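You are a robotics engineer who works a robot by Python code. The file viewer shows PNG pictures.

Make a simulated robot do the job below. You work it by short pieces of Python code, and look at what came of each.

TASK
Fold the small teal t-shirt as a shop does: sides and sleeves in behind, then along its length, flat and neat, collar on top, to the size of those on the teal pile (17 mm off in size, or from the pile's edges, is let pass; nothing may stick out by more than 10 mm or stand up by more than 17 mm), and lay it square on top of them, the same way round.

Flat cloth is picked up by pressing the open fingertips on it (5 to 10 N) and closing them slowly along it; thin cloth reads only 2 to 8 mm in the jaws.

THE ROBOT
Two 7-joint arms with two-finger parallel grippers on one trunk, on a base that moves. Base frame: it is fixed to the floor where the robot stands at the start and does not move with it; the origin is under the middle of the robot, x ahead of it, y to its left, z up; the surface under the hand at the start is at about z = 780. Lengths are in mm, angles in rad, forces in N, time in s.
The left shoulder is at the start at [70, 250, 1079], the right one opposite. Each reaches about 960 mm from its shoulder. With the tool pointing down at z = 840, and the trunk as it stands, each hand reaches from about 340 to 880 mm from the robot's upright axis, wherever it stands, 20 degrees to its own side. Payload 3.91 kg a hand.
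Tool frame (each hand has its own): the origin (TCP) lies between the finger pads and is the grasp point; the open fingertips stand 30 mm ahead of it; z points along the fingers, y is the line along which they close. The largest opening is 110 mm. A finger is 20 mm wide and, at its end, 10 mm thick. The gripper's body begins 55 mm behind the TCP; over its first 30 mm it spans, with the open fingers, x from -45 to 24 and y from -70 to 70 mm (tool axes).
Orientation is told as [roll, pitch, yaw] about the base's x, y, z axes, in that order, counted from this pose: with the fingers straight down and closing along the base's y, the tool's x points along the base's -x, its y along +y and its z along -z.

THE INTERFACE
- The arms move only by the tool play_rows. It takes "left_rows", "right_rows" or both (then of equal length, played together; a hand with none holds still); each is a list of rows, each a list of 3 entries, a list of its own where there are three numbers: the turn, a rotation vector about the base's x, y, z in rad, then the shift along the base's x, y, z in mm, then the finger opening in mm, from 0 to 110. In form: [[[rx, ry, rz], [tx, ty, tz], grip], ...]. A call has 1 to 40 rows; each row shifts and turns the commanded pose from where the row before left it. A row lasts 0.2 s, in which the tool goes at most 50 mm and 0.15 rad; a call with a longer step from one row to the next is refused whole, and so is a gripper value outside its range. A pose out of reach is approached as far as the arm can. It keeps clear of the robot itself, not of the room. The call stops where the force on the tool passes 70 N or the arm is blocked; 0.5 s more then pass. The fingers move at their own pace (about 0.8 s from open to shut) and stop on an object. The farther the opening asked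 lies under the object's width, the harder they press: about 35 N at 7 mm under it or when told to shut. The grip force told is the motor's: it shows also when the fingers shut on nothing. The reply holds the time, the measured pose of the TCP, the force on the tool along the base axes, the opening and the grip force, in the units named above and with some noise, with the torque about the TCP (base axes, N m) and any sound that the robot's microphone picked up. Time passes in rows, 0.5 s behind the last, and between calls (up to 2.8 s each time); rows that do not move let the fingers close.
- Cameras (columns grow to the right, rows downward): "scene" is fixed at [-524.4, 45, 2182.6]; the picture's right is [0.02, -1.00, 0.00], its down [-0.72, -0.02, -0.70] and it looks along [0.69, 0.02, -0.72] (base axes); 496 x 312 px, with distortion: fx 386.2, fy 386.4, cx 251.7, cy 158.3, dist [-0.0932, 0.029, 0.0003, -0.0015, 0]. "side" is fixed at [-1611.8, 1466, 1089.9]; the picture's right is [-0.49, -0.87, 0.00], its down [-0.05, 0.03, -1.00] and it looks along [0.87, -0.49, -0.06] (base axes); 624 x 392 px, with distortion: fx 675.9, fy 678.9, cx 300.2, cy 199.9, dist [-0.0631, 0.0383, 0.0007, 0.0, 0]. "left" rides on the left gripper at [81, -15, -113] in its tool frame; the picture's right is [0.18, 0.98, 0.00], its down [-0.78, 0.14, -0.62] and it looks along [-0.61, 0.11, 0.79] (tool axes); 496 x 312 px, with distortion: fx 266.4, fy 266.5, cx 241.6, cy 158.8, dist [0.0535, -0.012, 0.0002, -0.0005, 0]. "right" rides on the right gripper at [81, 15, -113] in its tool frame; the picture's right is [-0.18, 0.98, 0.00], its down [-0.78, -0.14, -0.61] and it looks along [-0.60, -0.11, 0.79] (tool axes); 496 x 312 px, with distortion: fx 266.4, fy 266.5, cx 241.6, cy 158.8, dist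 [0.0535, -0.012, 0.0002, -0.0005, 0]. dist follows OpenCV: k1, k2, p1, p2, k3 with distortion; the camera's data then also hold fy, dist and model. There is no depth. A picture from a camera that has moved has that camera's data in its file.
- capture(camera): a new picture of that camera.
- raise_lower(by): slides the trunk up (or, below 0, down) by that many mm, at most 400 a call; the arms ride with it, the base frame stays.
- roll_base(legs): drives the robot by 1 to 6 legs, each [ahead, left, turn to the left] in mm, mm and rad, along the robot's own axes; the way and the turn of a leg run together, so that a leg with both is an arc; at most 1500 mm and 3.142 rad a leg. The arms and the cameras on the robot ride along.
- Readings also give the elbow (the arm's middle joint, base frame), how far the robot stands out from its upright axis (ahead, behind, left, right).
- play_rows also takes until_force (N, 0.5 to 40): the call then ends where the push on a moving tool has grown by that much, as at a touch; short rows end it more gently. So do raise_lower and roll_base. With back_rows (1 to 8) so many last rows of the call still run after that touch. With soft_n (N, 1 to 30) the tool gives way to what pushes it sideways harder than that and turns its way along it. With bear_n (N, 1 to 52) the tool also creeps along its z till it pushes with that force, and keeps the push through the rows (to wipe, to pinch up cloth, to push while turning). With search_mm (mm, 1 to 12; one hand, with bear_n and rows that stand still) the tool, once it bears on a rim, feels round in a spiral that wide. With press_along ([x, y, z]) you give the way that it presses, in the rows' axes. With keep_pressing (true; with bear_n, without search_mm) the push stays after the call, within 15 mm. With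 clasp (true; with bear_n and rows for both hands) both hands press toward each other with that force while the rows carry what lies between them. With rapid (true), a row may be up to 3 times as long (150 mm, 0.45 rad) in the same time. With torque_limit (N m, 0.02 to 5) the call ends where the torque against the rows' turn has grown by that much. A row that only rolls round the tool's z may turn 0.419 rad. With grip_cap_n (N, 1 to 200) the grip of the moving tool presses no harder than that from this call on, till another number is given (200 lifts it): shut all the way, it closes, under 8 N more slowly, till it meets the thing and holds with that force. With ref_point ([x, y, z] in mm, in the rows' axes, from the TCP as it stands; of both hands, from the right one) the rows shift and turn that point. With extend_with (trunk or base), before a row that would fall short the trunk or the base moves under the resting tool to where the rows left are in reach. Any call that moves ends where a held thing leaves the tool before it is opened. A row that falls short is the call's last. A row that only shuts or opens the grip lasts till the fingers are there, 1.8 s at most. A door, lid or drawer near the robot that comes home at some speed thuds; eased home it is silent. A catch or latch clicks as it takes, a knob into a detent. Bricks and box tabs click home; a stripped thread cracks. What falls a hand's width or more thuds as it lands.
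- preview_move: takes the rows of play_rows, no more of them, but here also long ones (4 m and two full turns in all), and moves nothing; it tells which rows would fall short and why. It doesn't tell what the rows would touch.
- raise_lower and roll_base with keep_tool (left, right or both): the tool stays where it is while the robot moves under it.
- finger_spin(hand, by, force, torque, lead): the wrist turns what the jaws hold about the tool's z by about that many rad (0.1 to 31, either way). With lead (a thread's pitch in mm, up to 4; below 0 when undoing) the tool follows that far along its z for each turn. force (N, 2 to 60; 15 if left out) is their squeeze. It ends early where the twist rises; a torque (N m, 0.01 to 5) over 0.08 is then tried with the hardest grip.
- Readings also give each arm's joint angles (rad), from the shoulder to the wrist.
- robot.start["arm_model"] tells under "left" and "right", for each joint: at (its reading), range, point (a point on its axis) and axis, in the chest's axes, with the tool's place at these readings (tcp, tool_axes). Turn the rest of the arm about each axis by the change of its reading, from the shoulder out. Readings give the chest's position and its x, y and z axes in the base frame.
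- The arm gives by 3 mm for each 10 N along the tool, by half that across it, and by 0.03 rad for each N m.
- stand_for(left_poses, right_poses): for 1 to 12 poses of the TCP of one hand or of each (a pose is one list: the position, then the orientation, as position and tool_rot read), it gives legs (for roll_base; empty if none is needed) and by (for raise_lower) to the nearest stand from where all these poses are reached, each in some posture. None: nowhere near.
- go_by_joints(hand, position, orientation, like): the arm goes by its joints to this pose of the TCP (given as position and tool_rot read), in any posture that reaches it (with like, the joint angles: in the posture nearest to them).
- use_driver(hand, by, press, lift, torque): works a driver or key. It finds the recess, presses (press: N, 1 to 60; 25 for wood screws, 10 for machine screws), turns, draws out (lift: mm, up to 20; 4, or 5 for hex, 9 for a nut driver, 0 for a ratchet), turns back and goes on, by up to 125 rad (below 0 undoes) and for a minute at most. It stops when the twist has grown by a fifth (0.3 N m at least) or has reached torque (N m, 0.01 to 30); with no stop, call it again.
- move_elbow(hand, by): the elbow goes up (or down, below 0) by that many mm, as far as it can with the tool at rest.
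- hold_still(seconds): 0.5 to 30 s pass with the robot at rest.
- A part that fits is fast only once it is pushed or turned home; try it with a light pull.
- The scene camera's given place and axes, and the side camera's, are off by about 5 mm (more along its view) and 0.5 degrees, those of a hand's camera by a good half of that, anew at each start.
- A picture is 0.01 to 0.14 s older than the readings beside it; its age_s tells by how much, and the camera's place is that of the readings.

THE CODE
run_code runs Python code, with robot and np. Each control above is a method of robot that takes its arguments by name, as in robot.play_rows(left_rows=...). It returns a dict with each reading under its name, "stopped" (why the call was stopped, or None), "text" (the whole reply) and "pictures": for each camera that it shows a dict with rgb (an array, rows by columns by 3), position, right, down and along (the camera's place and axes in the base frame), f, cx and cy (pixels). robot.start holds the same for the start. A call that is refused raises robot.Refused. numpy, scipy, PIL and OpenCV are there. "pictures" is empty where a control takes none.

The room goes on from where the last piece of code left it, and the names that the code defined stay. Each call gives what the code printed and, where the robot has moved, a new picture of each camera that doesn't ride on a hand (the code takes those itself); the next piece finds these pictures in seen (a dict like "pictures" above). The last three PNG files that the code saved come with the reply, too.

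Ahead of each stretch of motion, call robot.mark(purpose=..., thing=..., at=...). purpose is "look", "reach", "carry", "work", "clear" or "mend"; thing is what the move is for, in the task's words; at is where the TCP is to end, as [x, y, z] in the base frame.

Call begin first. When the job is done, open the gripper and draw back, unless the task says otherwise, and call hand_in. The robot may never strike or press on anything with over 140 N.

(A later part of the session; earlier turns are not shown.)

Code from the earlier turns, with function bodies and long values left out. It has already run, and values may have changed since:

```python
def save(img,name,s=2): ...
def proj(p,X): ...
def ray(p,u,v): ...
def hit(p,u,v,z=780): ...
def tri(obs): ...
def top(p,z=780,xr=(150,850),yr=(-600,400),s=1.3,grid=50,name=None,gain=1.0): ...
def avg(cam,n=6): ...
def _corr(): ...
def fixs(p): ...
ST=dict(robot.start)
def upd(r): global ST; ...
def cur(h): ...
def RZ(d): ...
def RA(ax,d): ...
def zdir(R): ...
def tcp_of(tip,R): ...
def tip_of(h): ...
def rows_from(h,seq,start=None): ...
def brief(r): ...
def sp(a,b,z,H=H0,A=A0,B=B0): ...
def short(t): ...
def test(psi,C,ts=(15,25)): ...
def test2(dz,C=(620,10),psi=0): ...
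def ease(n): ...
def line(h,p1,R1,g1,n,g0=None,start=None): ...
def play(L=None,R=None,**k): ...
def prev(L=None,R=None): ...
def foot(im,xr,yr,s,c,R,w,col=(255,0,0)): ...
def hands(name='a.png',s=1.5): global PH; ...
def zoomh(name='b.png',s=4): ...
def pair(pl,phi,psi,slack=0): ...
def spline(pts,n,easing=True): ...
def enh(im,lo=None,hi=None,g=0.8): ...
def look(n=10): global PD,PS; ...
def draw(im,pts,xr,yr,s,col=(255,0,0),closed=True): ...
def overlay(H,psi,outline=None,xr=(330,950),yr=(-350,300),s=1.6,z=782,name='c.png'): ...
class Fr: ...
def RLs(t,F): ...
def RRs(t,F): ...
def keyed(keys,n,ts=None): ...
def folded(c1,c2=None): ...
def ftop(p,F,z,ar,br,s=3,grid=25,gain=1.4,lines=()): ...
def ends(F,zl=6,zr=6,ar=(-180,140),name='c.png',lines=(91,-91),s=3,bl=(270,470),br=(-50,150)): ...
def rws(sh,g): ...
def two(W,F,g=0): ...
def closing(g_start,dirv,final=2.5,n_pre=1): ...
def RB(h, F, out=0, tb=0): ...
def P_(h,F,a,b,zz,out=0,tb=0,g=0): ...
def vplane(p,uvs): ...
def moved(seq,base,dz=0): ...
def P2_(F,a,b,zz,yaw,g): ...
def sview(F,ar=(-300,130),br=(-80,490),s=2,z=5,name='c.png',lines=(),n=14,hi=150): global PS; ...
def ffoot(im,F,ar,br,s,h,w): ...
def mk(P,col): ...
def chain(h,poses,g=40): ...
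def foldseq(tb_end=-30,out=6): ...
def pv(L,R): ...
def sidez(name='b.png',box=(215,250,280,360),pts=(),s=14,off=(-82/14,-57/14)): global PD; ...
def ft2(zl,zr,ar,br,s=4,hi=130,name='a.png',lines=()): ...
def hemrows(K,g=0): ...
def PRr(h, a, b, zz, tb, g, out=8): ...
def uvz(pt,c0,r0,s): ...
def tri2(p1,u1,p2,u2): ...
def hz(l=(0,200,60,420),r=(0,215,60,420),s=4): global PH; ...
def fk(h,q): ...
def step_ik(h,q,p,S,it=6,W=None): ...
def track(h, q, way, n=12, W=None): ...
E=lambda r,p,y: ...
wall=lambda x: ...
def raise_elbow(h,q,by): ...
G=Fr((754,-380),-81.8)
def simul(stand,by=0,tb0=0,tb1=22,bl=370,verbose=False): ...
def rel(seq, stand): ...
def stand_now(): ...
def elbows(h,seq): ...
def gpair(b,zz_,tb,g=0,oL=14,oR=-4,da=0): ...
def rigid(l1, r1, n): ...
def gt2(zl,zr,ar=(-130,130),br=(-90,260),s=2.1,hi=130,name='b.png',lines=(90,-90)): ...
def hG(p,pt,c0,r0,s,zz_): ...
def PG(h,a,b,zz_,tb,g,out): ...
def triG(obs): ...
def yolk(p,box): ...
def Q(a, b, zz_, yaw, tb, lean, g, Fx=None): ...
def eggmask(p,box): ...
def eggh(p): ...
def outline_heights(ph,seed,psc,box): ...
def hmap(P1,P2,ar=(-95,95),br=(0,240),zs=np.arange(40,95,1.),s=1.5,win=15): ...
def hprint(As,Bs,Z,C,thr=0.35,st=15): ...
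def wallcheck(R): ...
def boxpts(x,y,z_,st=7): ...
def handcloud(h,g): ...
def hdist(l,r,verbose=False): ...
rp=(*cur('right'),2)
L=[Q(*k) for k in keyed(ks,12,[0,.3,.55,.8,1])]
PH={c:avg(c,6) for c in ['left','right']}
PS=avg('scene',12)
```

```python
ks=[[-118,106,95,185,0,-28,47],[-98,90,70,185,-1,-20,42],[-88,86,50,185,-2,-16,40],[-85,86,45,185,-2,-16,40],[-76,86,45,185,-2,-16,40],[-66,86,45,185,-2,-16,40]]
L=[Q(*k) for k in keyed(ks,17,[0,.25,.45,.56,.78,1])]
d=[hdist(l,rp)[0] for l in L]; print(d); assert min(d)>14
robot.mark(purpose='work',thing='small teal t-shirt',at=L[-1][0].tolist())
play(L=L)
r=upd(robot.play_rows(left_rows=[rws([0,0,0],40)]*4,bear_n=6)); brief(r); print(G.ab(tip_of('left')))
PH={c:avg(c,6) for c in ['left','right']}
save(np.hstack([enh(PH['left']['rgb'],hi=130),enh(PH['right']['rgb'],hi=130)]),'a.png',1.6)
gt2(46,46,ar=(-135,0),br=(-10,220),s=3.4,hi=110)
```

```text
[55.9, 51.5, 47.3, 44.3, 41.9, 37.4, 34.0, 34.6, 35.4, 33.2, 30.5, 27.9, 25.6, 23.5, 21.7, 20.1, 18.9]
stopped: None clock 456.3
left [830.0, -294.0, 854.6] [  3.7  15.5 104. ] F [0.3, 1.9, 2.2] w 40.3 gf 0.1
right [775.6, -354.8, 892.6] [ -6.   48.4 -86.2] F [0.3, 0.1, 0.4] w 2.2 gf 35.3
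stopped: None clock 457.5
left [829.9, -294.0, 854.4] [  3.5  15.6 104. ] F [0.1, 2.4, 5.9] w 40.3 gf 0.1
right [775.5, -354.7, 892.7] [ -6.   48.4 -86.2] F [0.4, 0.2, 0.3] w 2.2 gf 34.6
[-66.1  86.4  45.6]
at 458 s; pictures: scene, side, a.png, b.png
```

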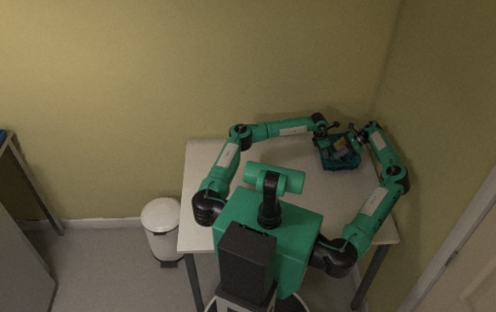

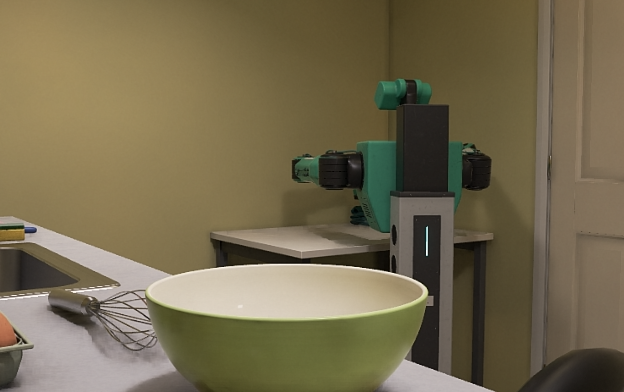

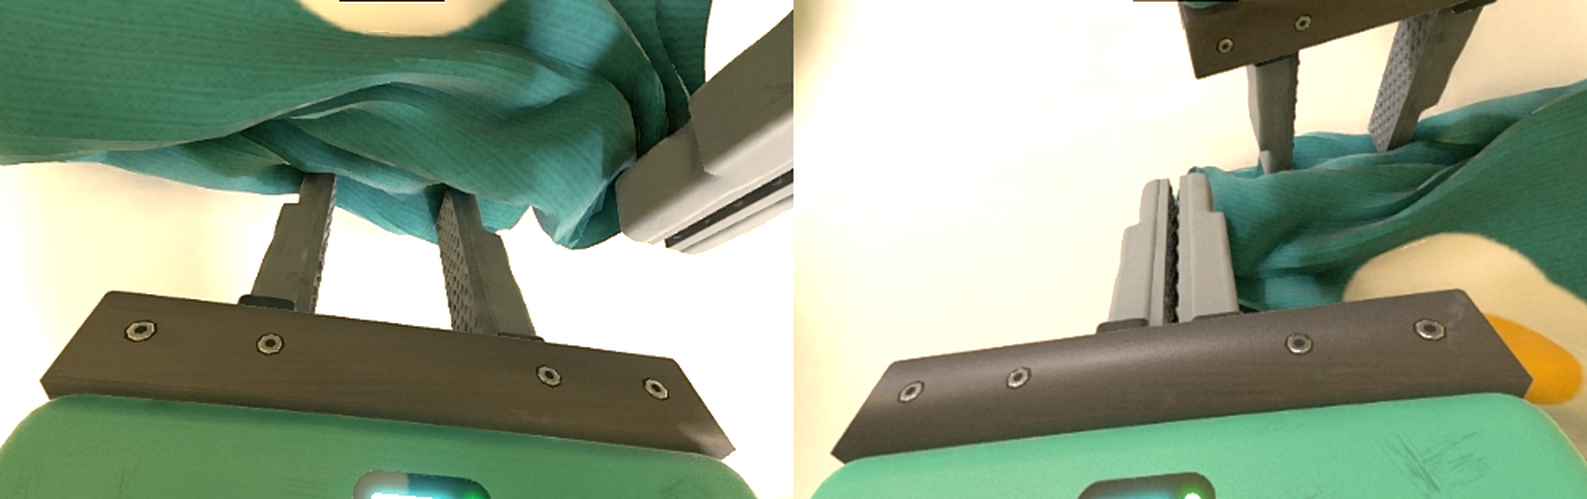

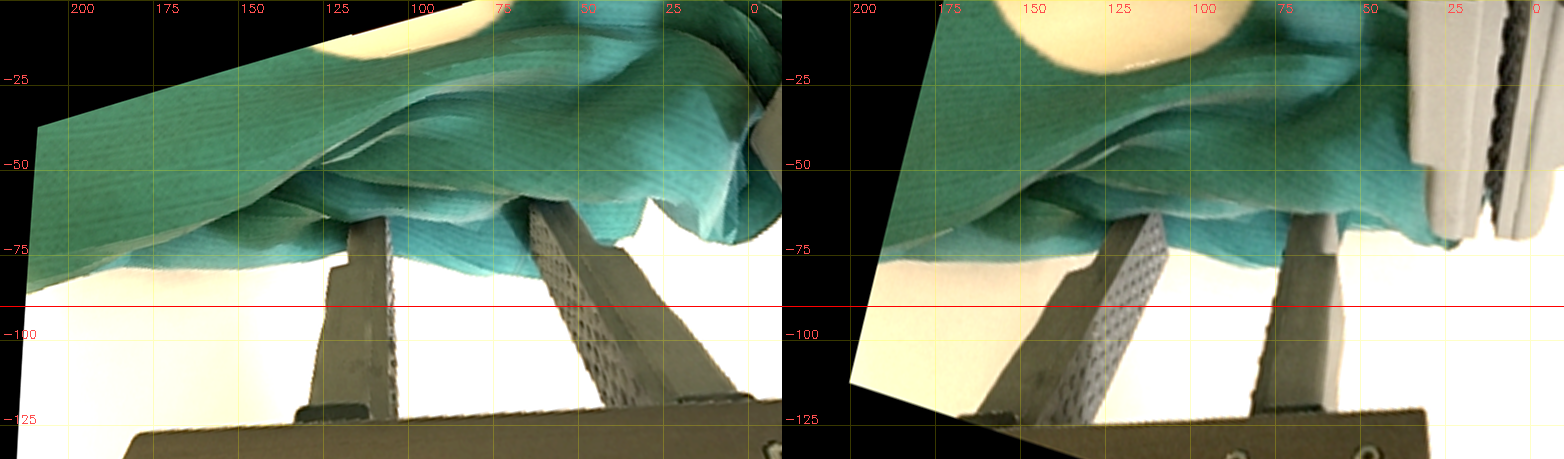

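```python
ks=[[-66.1,86.4,45.6,185,-2,-16,40],[-66.5,86.5,58,185,-2,-16,40],[-76,90,73,185,-1,-18,42],[-98,99,87,185,0,-24,45],[-118,106,95,185,0,-28,47]]
L=[Q(*k) for k in keyed(ks,12,[0,.3,.55,.8,1])]
d=[hdist(l,rp)[0] for l in L]; print(d); assert min(d)>12
PHb=PH
robot.mark(purpose='clear',thing='small teal t-shirt',at=L[-1][0].tolist())
play(L=L)
PH={c:avg(c,6) for c in ['left','right']}
save(enh(PH['left']['rgb'][0:130,70:430],hi=100),'a.png',4.2)
gt2(48,48,ar=(-135,0),br=(-10,220),s=3.4,hi=110)
PS0=PS; PS=avg('scene',12); save(np.hstack([enh(PS0['rgb'][122:178,305:368],hi=130),enh(PS['rgb'][122:178,305:368],hi=130)]),'c.png',12)
```

```text
[18.6, 18.0, 17.6, 16.5, 17.0, 19.9, 24.6, 32.2, 40.0, 47.6, 54.5, 60.0]
stopped: None clock 460.3
left [840.3, -234.7, 898.7] [  2.9  28.  104. ] F [0.2, 0.0, -0.8] w 46.2 gf 0.0
right [775.8, -354.7, 892.5] [ -6.   48.4 -86.2] F [0.4, 0.2, 0.4] w 2.2 gf 34.7
at 470 s; pictures: scene, side, a.png, b.png, c.png
```

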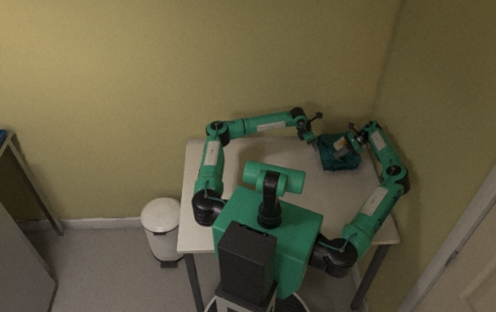

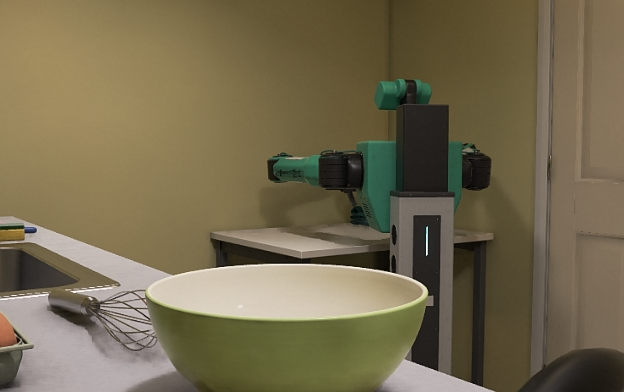

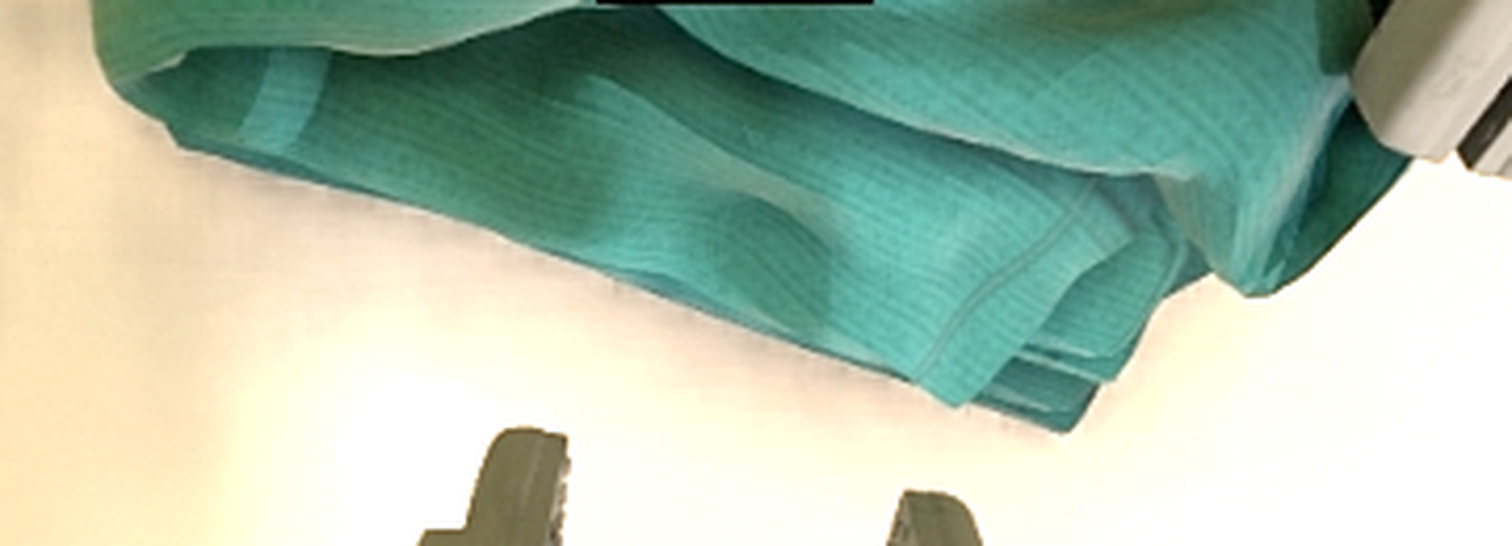

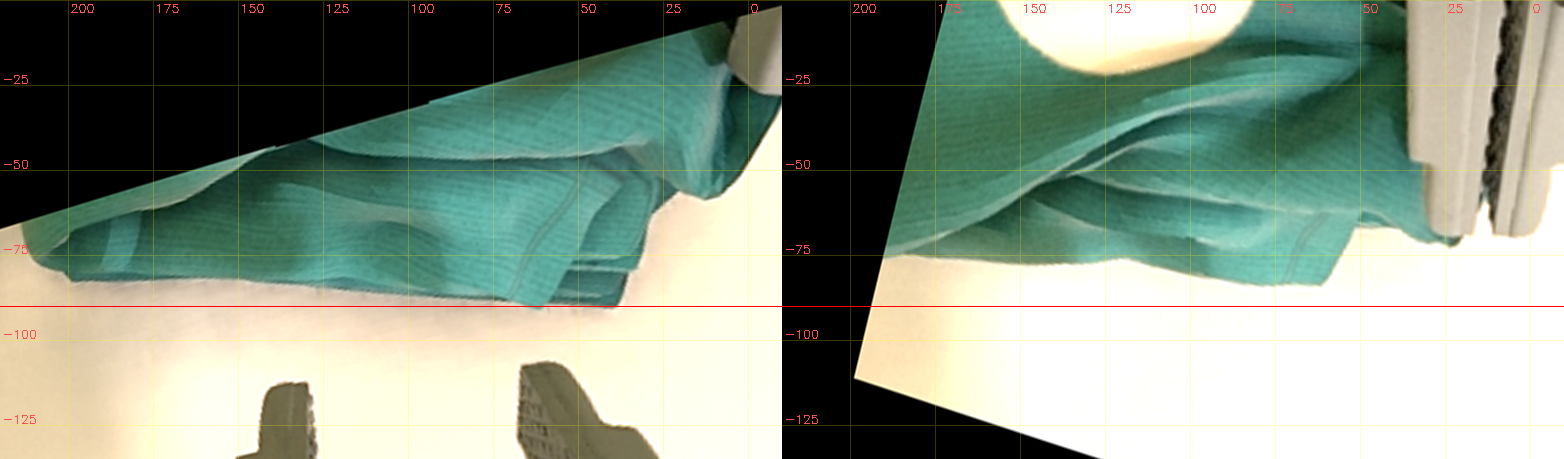

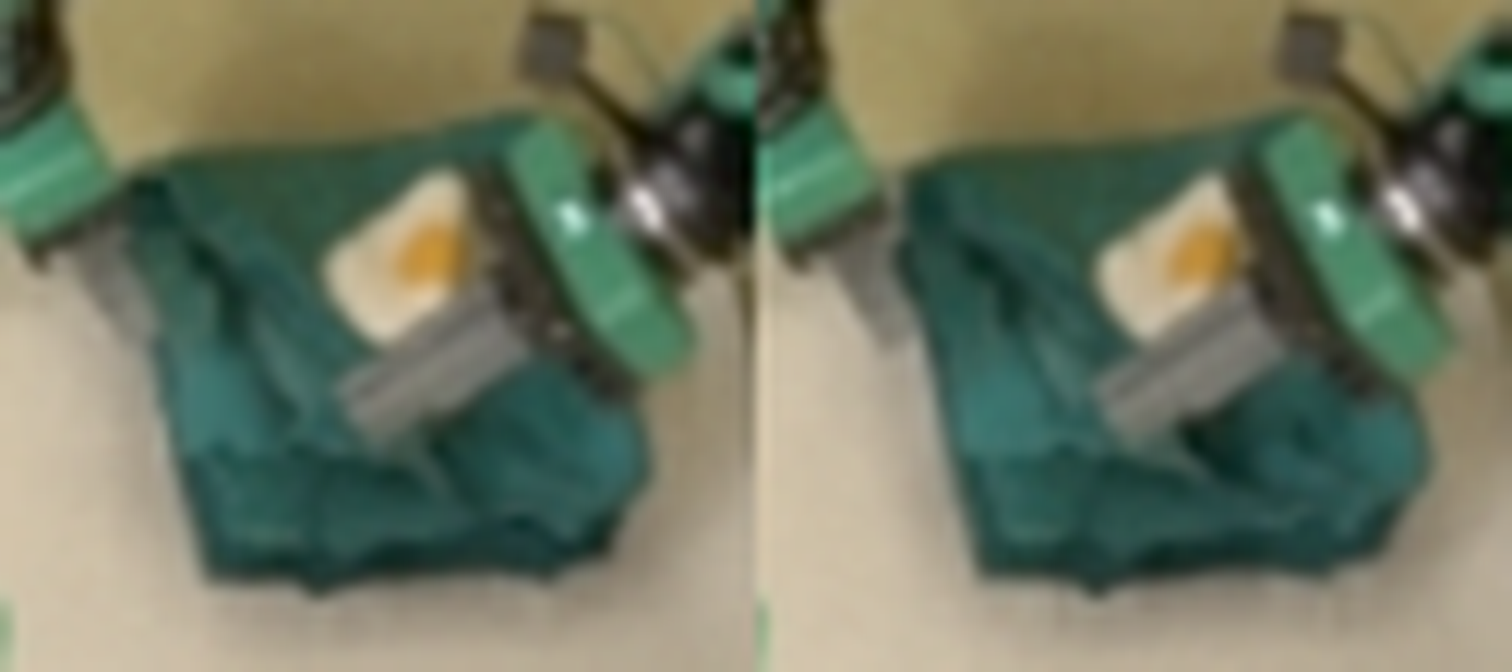

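```python
rpk=[-34,25,93,360,-4,47,0]
Rr=[Q(*k) for k in keyed([[-44,24,93,360,-4,48,0],rpk],6)]; wallcheck(Rr)
for yl,tl,ll,bc,g in ((185,-2,-16,90,40),(185,-2,-12,90,40),(190,-4,-14,90,40),(185,-4,-20,90,40)):
    print(yl,tl,ll,bc,g,[hdist(Q(a_,bc,z_,yl,tl,ll,g),Q(*rpk)) for a_,z_ in ((-78,49),(-56,49),(-52,49),(-52,45),(-53,62))])
X,e=None,None
print(triG([(PH['left'],(960,405),70,0,4.2),(PH['right'],(0,0),0,0,1)]) if 0 else '')
save(np.vstack([enh(PH['left']['rgb'][20:120,240:400],hi=100),enh(PH['right']['rgb'][40:140,230:390],hi=100)]),'a.png',6)
```

```text
elbow clear 28 cam clear 166 wrist clear 18 err 0.0
185 -2 -16 90 40 [(36.2, 'cam', 'cam'), (20.4, 'fingers', 'fingers'), (18.2, 'fingers', 'fingers'), (18.8, 'fingers', 'fingers'), (16.7, 'fingers', 'fingers')]
185 -2 -12 90 40 [(33.1, 'cam', 'cam'), (16.5, 'cam', 'back'), (12.8, 'cam', 'back'), (11.5, 'cam', 'back'), (15.8, 'fingers', 'fingers')]
190 -4 -14 90 40 [(35.0, 'fingers', 'fingers'), (20.2, 'fingers', 'fingers'), (19.0, 'fingers', 'fingers'), (19.6, 'fingers', 'fingers'), (17.8, 'fingers', 'fingers')]
185 -4 -20 90 40 [(40.3, 'fingers', 'fingers'), (23.4, 'fingers', 'fingers'), (20.9, 'fingers', 'fingers'), (21.9, 'fingers', 'fingers'), (18.2, 'fingers', 'fingers')]
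at 470 s; pictures: a.png
```

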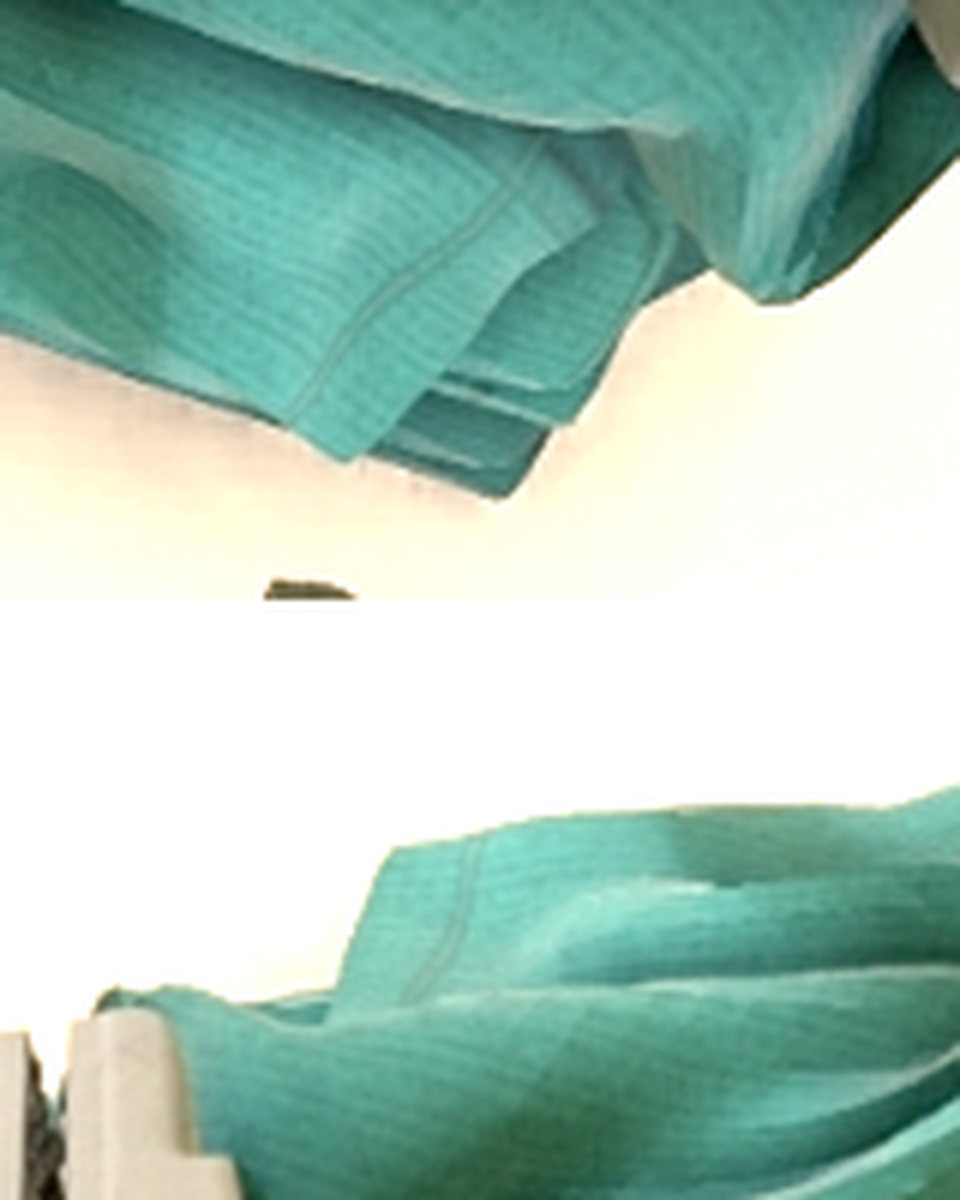

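```python
for nm,pl,pr in [('corner',(345,462),(391,248)),('stitch at fold',(290,425),(473,240)),('stitch mid',(385,293),(452,335)),('stitch in',(462,237),(410,400))]:
    print(nm,triG([(PH['left'],pl,240,20,6),(PH['right'],pr,230,40,6)]))
```

```text
corner (array([-88.8,  60.4,  40. ]), [[-1.6, -1.7], [-2.1, -0.9]])
stitch at fold (array([-86.2,  70.3,  43.3]), [[-1.9, -2.1], [-2.5, -1.1]])
stitch mid (array([-69.6,  65.1,  53.1]), [[-1.6, -1.8], [-2.2, -0.9]])
stitch in (array([-61.5,  58.6,  55.6]), [[-1.8, -2.1], [-2.5, -1.1]])
at 470 s; pictures: none, as the robot has not moved
```

```python
ks=[[-118,106,95,185,0,-28,47],[-94,94,72,186,-2,-20,42],[-80,90,54,188,-3,-15,40],[-77,90,48,188,-3,-15,40],[-66,90,48.5,188,-3,-15,40],[-53,90,49.5,188,-3,-15,40]]
n=18
L=[Q(*k) for k in keyed(ks,n,[0,.23,.42,.52,.76,1])]
KR=keyed([[-44,24,93,360,-4,48,0],rpk],6); KR=np.vstack([KR,np.repeat(KR[-1:],n-6,0)]); R=[Q(*k) for k in KR]
d=[hdist(l,r)[0] for l,r in zip(L,R)]; print(d); assert min(d)>15
robot.mark(purpose='mend',thing='small teal t-shirt',at=L[-1][0].tolist())
r=play(L=L,R=R); e=ST['right_elbow']; print(e,int(e[1]-88-wall(e[0])))
PH={c:avg(c,6) for c in ['left','right']}
save(np.hstack([enh(PH['left']['rgb'],hi=130),enh(PH['right']['rgb'],hi=130)]),'a.png',1.6)
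gt2(46,46,ar=(-135,0),br=(-10,220),s=3.4,hi=110)
```

```text
[57.1, 53.8, 50.8, 48.2, 46.1, 43.1, 38.9, 36.5, 36.0, 34.0, 31.3, 28.6, 26.1, 23.9, 22.1, 20.5, 19.4, 18.6]
stopped: None clock 474.6
left [835.2, -307.0, 858.4] [  5.4  14.4 106.9] F [0.4, 0.4, -1.0] w 40.3 gf 0.0
right [778.2, -365.0, 893.3] [ -6.1  46.5 -86.3] F [0.4, 0.4, 0.4] w 2.2 gf 35.3
[436.9, -486.9, 1090.9] 25
at 475 s; pictures: scene, side, a.png, b.png
```

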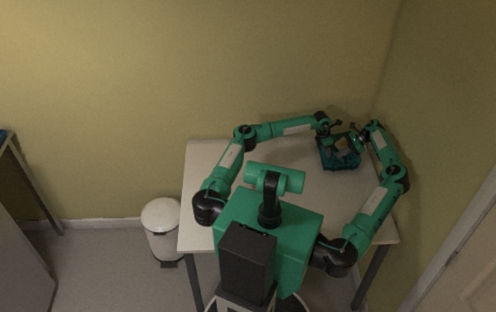

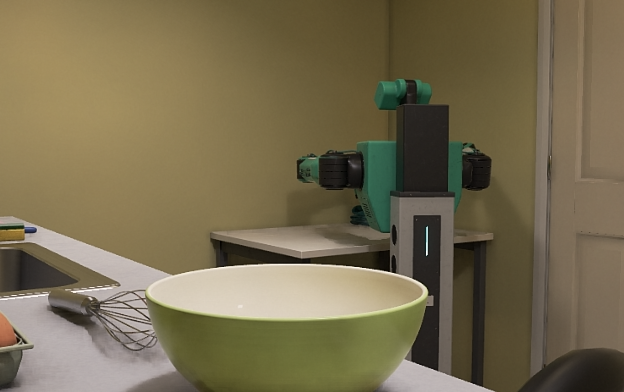

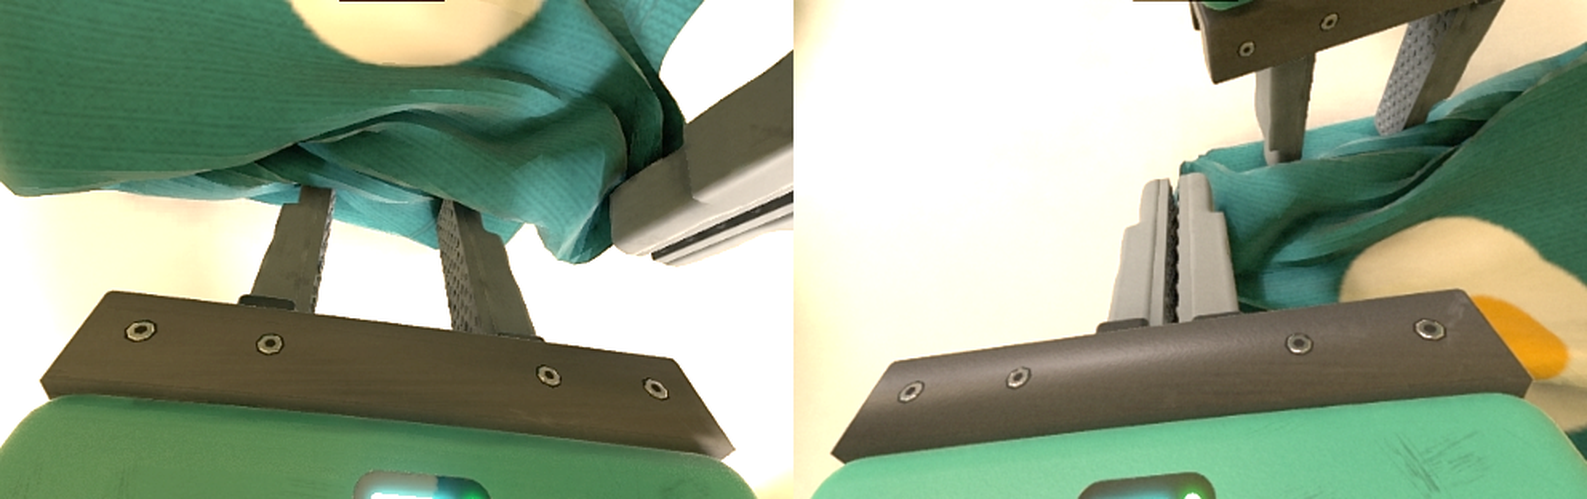

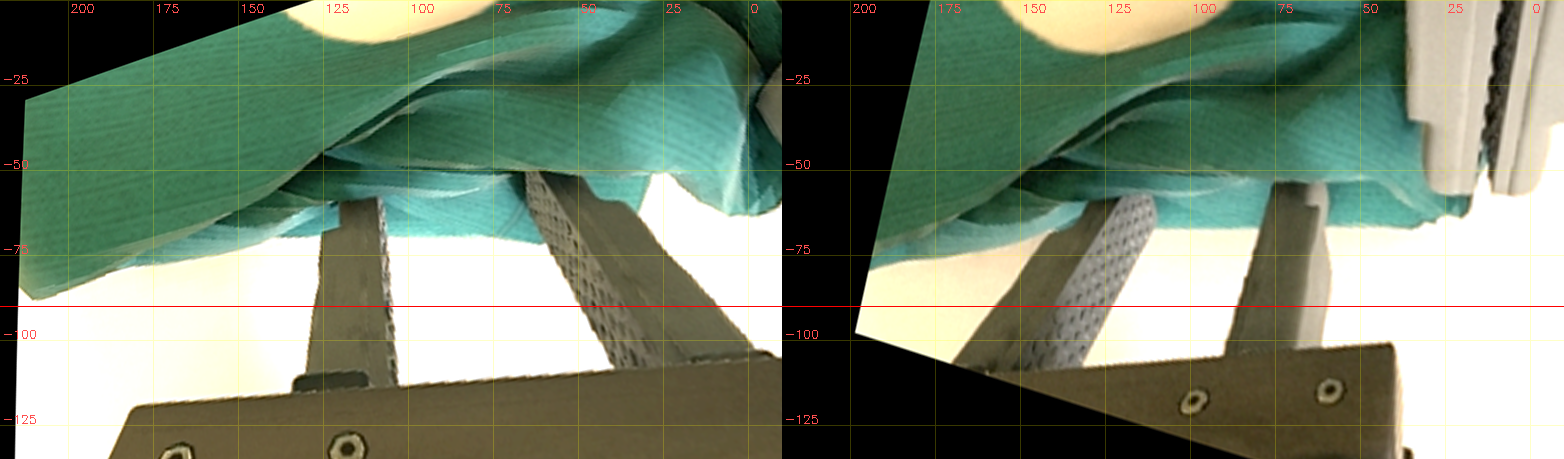

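```python
r=upd(robot.play_rows(left_rows=[rws([0,0,0],40)]*5,bear_n=6,press_along=[0,0,-1])); brief(r); t=G.ab(tip_of('left')); print(t)
rp=(*cur('right'),2)
ks=[[t[0],t[1],t[2],188,-3,-15,40],[t[0]-.5,t[1],t[2]+14,188,-3,-15,40],[-62,93,75,187,-2,-17,42],[-88,100,88,186,-1,-23,45],[-110,106,95,185,0,-28,47]]
L=[Q(*k) for k in keyed(ks,12,[0,.3,.55,.8,1])]
d=[hdist(l,rp)[0] for l in L]; print(d); assert min(d)>12
robot.mark(purpose='clear',thing='small teal t-shirt',at=L[-1][0].tolist())
play(L=L)
PH={c:avg(c,6) for c in ['left','right']}
save(enh(PH['left']['rgb'][0:130,70:430],hi=100),'a.png',4.2)
gt2(48,48,ar=(-135,0),br=(-10,220),s=3.4,hi=110)
```

```text
stopped: None clock 475.9
left [835.8, -307.0, 852.1] [  5.1  14.5 107. ] F [0.3, 1.5, 5.0] w 40.3 gf 0.0
right [777.6, -364.4, 894.0] [ -6.   46.5 -86.3] F [0.4, 0.3, 0.5] w 2.2 gf 35.2
[-52.8  89.9  43.2]
[19.1, 18.8, 18.1, 17.4, 17.4, 18.9, 22.7, 30.6, 39.7, 48.2, 55.7, 61.6]
stopped: None clock 478.8
left [840.7, -242.3, 898.7] [  2.8  27.9 103.8] F [1.0, 0.1, -0.7] w 46.2 gf 0.1
right [778.1, -364.5, 893.5] [ -6.1  46.5 -86.3] F [0.5, 0.4, 0.4] w 2.2 gf 35.3
at 479 s; pictures: scene, side, a.png, b.png
```

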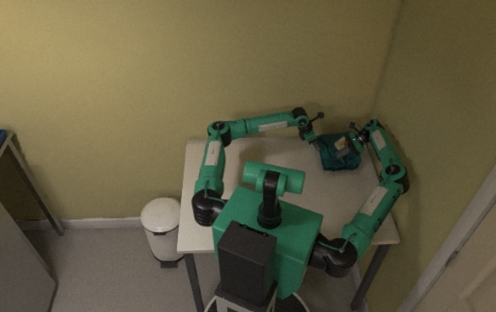

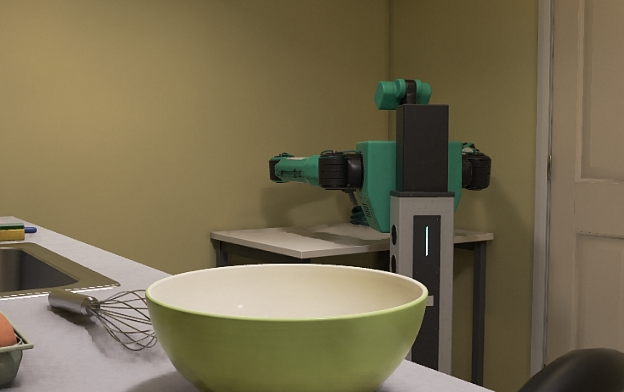

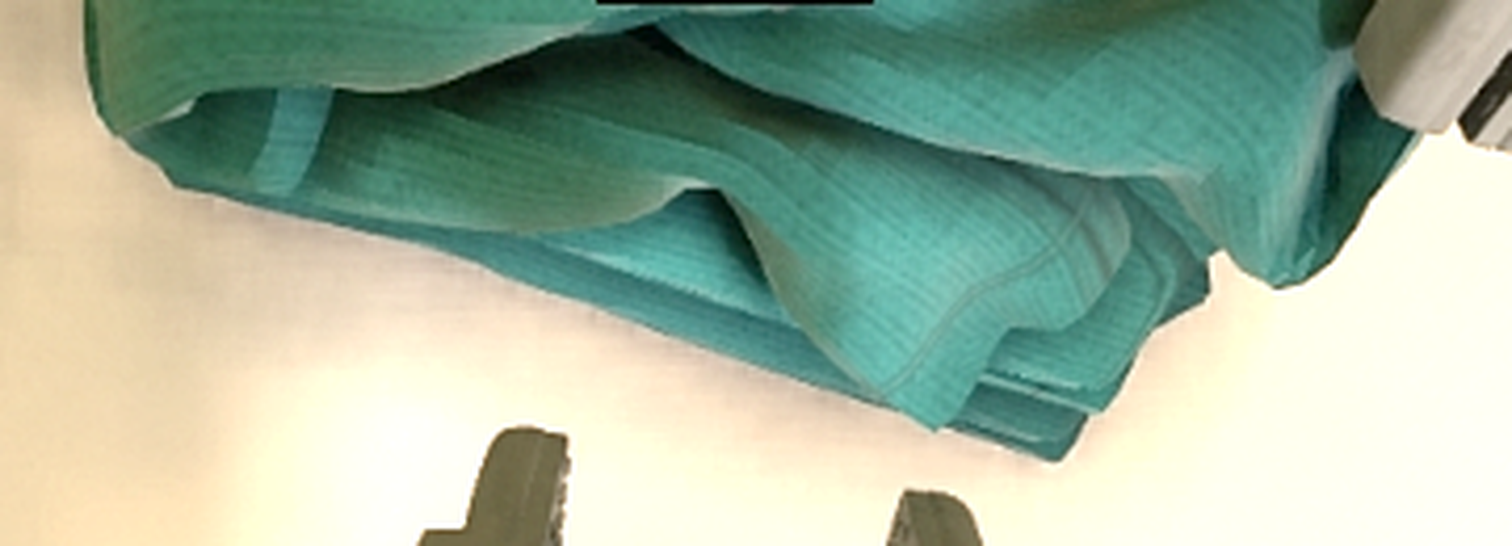

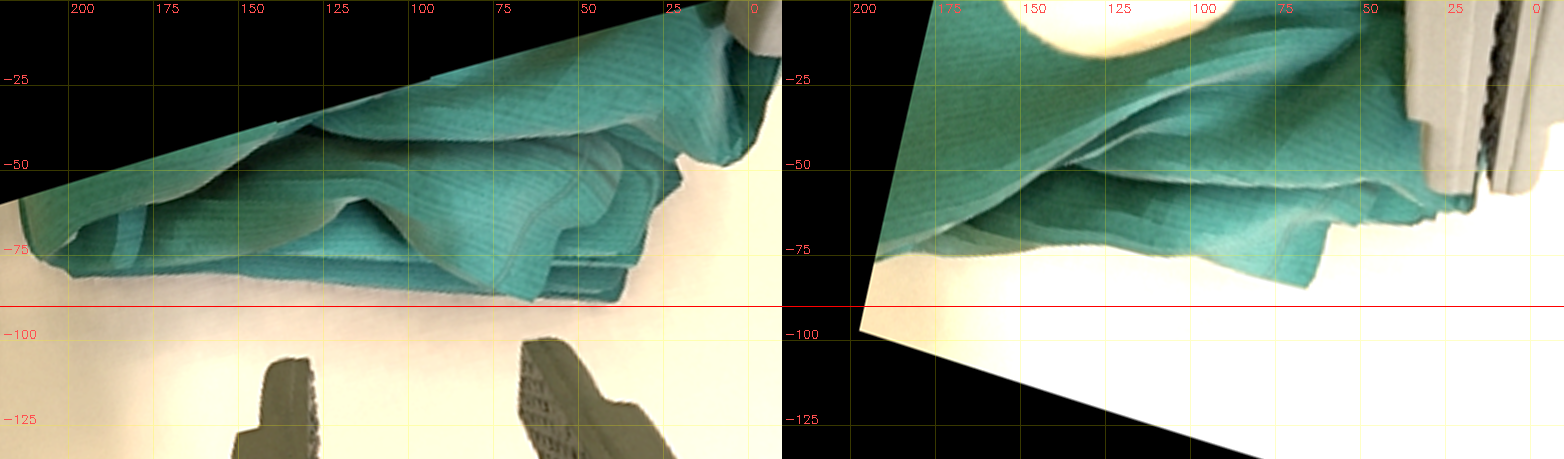

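```python
n=12
KR=keyed([rpk,[-48,24,86,360,-3,40,0],[-59,22,72,360,-1,31,0],[-64,21,62,360,0,25,0]],n)
KL=keyed([[-110,106,95,185,0,-28,47],[-108,110,122,182,4,-42,30],[-100,112,146,180,6,-52,16]],9); KL=np.vstack([KL,np.repeat(KL[-1:],n-9,0)])
R=[Q(*k) for k in KR]; L=[Q(*k) for k in KL]
d=[hdist(l,r)[0] for l,r in zip(L,R)]; print(d); wallcheck(R); assert min(d)>20
robot.mark(purpose='work',thing='small teal t-shirt',at=Q(-65,21,48,360,2,16,0)[0].tolist())
play(L=L,R=R); e=ST['right_elbow']; print(e,int(e[1]-88-wall(e[0])))
PH={c:avg(c,6) for c in ['left','right']}
save(np.hstack([enh(PH['left']['rgb'],hi=130),enh(PH['right']['rgb'],hi=130)]),'a.png',1.6)
gt2(58,58,ar=(-125,60),br=(-20,250),s=2.9,hi=110,lines=(-81,))
```

```text
[61.1, 61.2, 62.5, 65.4, 69.7, 73.0, 65.2, 56.9, 50.8, 47.3, 45.0, 43.6]
elbow clear 28 cam clear 171 wrist clear 23 err 0.0
stopped: None clock 481.6
left [846.0, -241.7, 944.4] [-9.9 51.4 90.6] F [0.8, 0.1, -1.3] w 16.3 gf 0.0
right [767.6, -326.2, 869.2] [  0.   25.2 -81.7] F [0.4, 0.0, 0.5] w 2.2 gf 35.3
[427.0, -481.9, 1146.0] 31
at 485 s; pictures: scene, side, a.png, b.png
```

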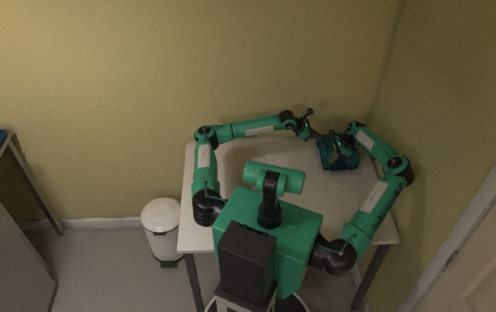

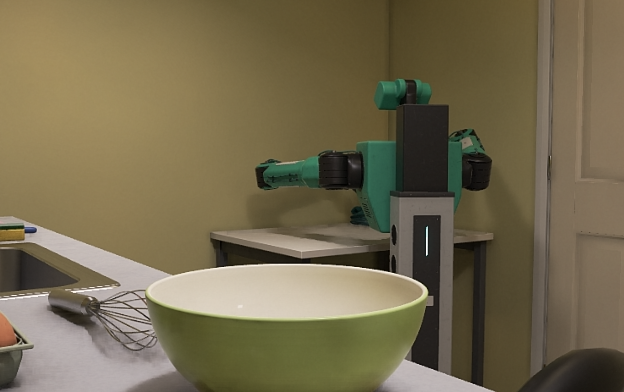

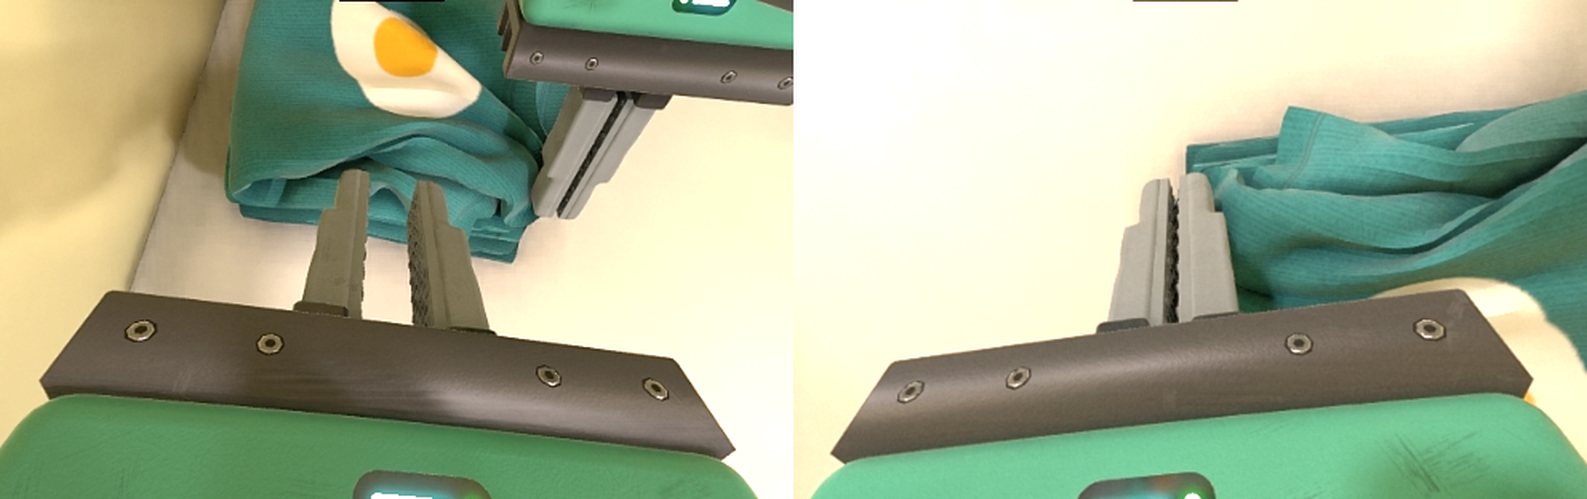

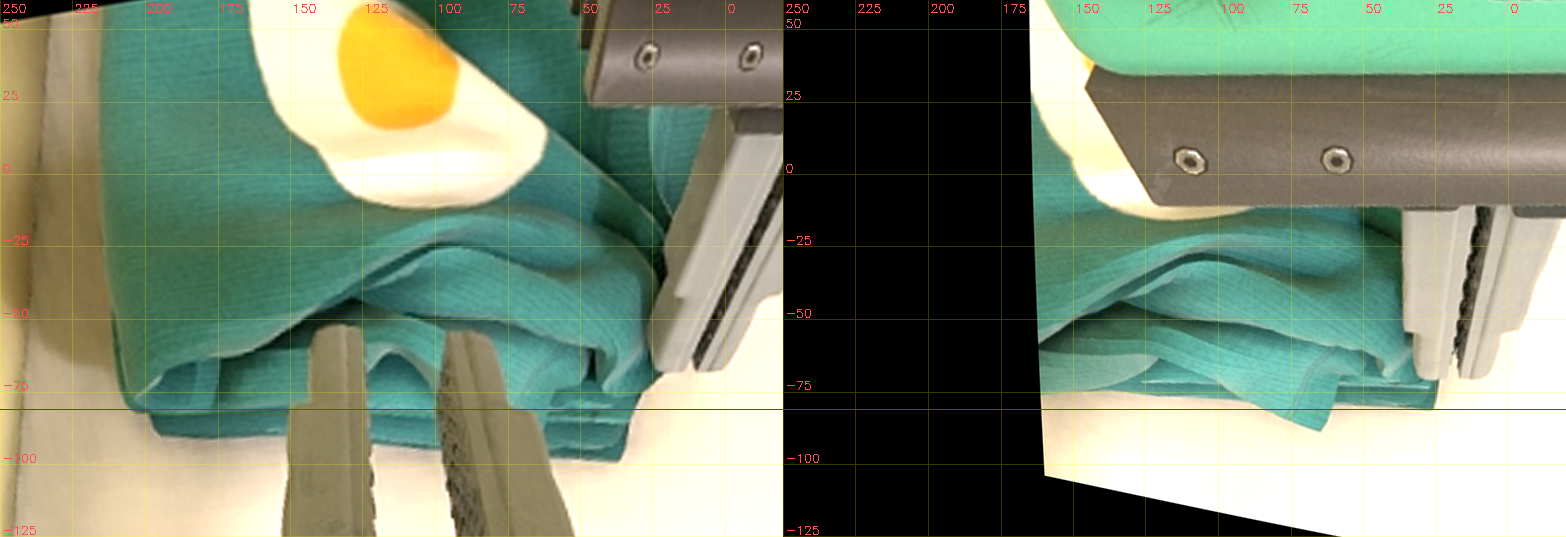

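```python
PS=avg('scene',16); save(enh(PS['rgb'][122:178,305:372],hi=130),'c.png',14)
save(enh(PH['left']['rgb'][0:180,120:420],hi=105),'a.png',5)
save(enh(PH['right']['rgb'][40:210,220:496],hi=105),'b.png',5)
```

```text
at 485 s; pictures: c.png, a.png, b.png
```

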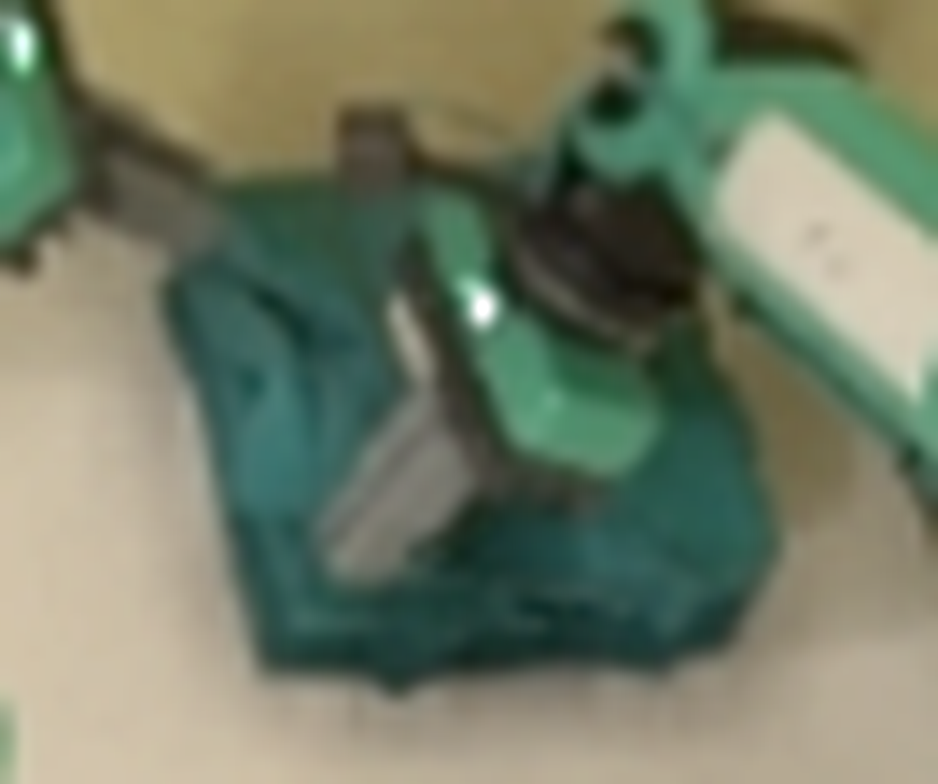

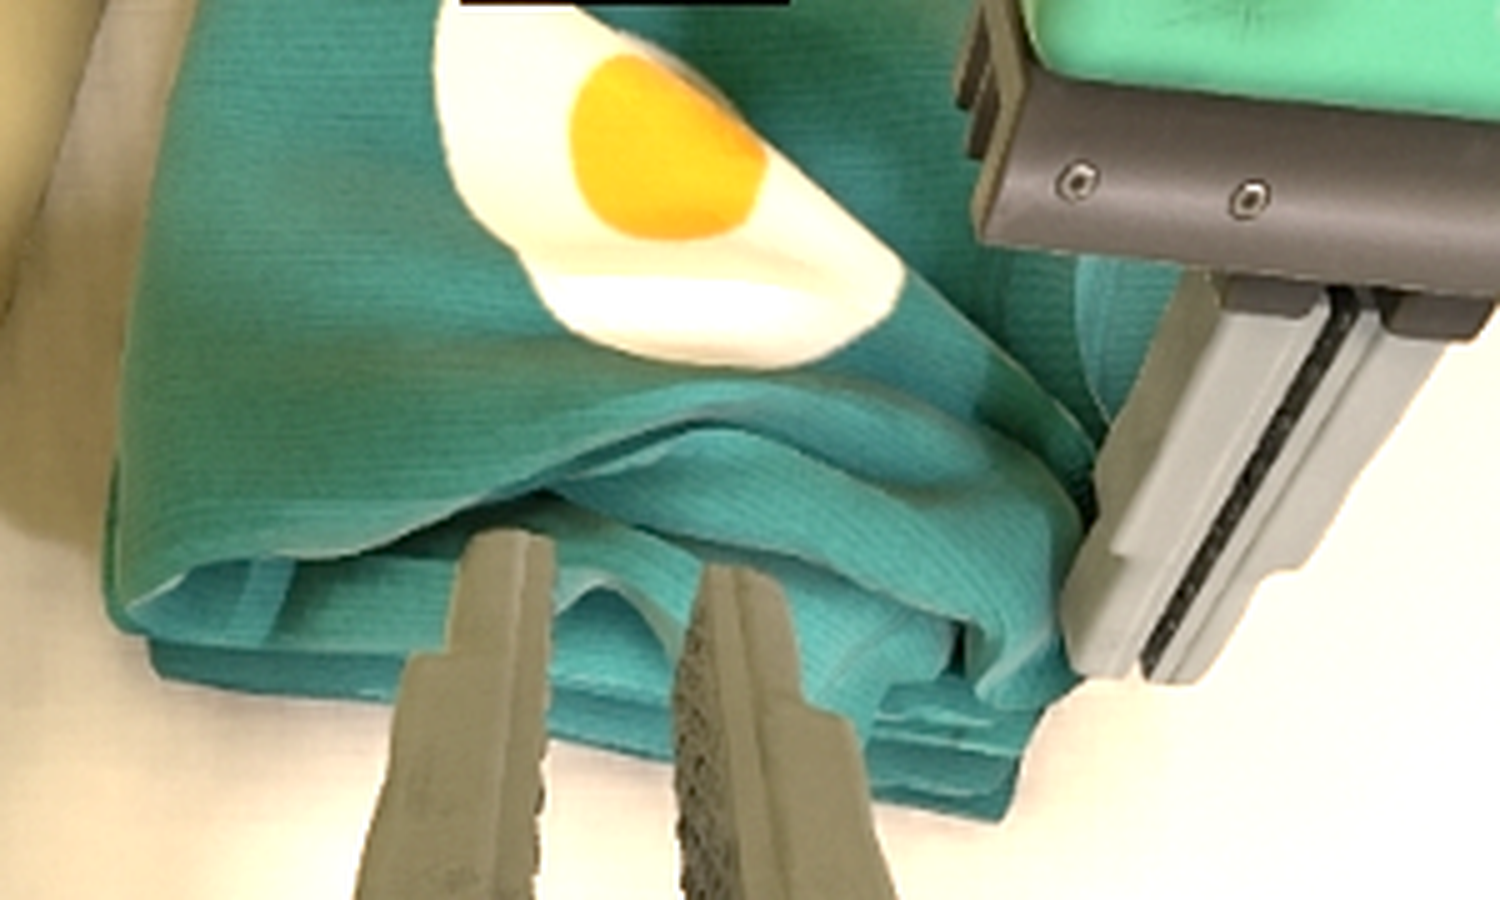

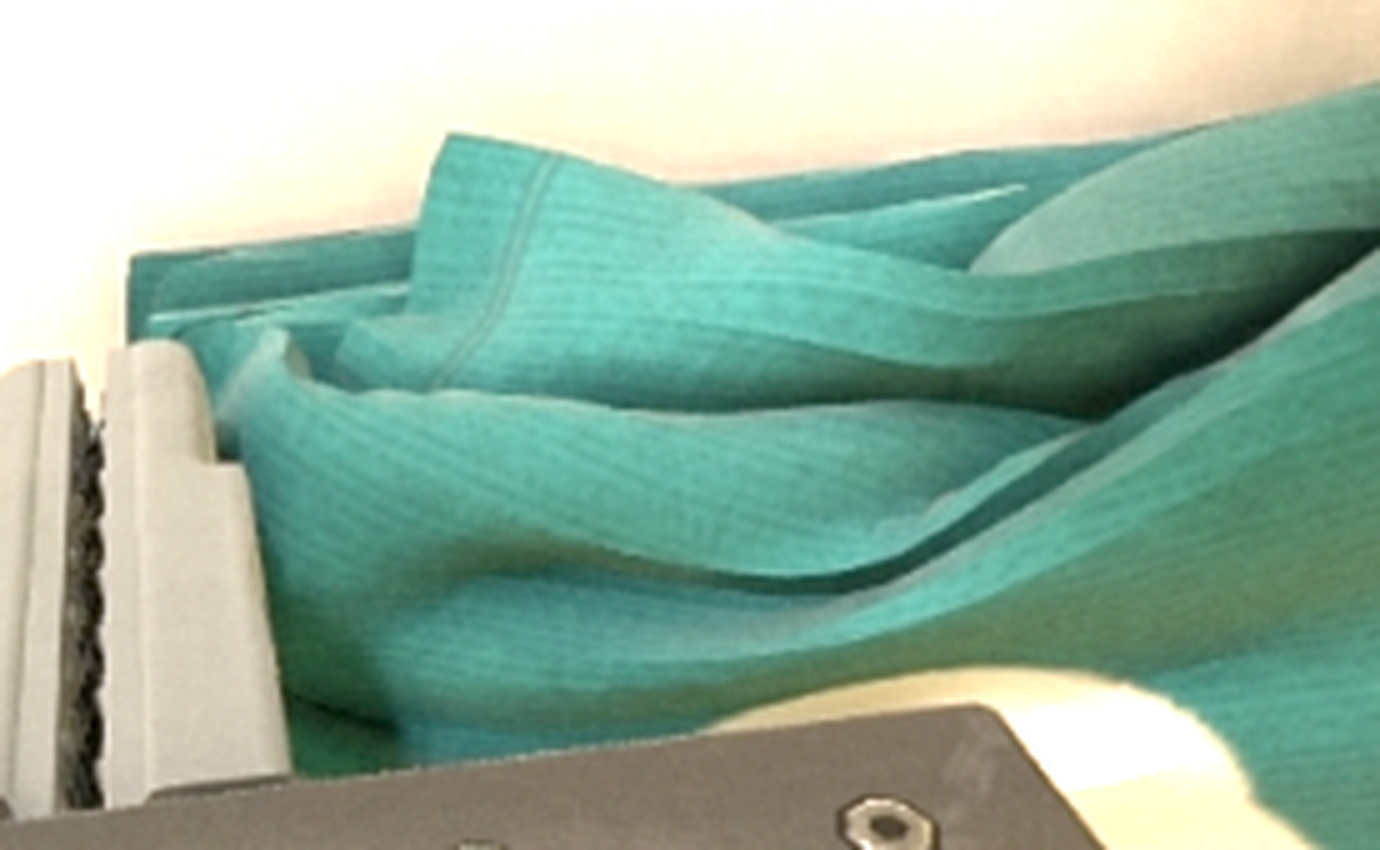

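```python
R=[Q(*k) for k in keyed([[-64,21,62,360,0,25,0],[-63,33,64,360,2,20,0],[-64,44,60,360,4,15,0]],8)]
lp=(*cur('left'),16); d=[hdist(lp,r)[0] for r in R]; print(d); wallcheck(R); assert min(d)>18
robot.mark(purpose='mend',thing='small teal t-shirt',at=R[-1][0].tolist())
play(R=R); e=ST['right_elbow']; print(e,int(e[1]-88-wall(e[0])))
PH={c:avg(c,6) for c in ['left','right']}
save(np.hstack([enh(PH['left']['rgb'],hi=130),enh(PH['right']['rgb'],hi=130)]),'a.png',1.6)
gt2(58,58,ar=(-125,80),br=(-20,250),s=2.9,hi=110,lines=(-81,))
```

```text
[42.7, 41.1, 39.2, 37.0, 34.4, 31.1, 26.6, 23.5]
elbow clear 35 cam clear 259 wrist clear 118 err 0.0
stopped: None clock 487.4
left [846.1, -241.7, 944.3] [-9.9 51.4 90.6] F [0.5, -0.1, -1.1] w 16.3 gf 0.1
right [787.3, -318.4, 869.1] [  4.1  14.8 -80.6] F [0.2, 0.1, 0.7] w 2.2 gf 35.2
[434.8, -463.0, 1162.0] 49
at 488 s; pictures: scene, side, a.png, b.png
```

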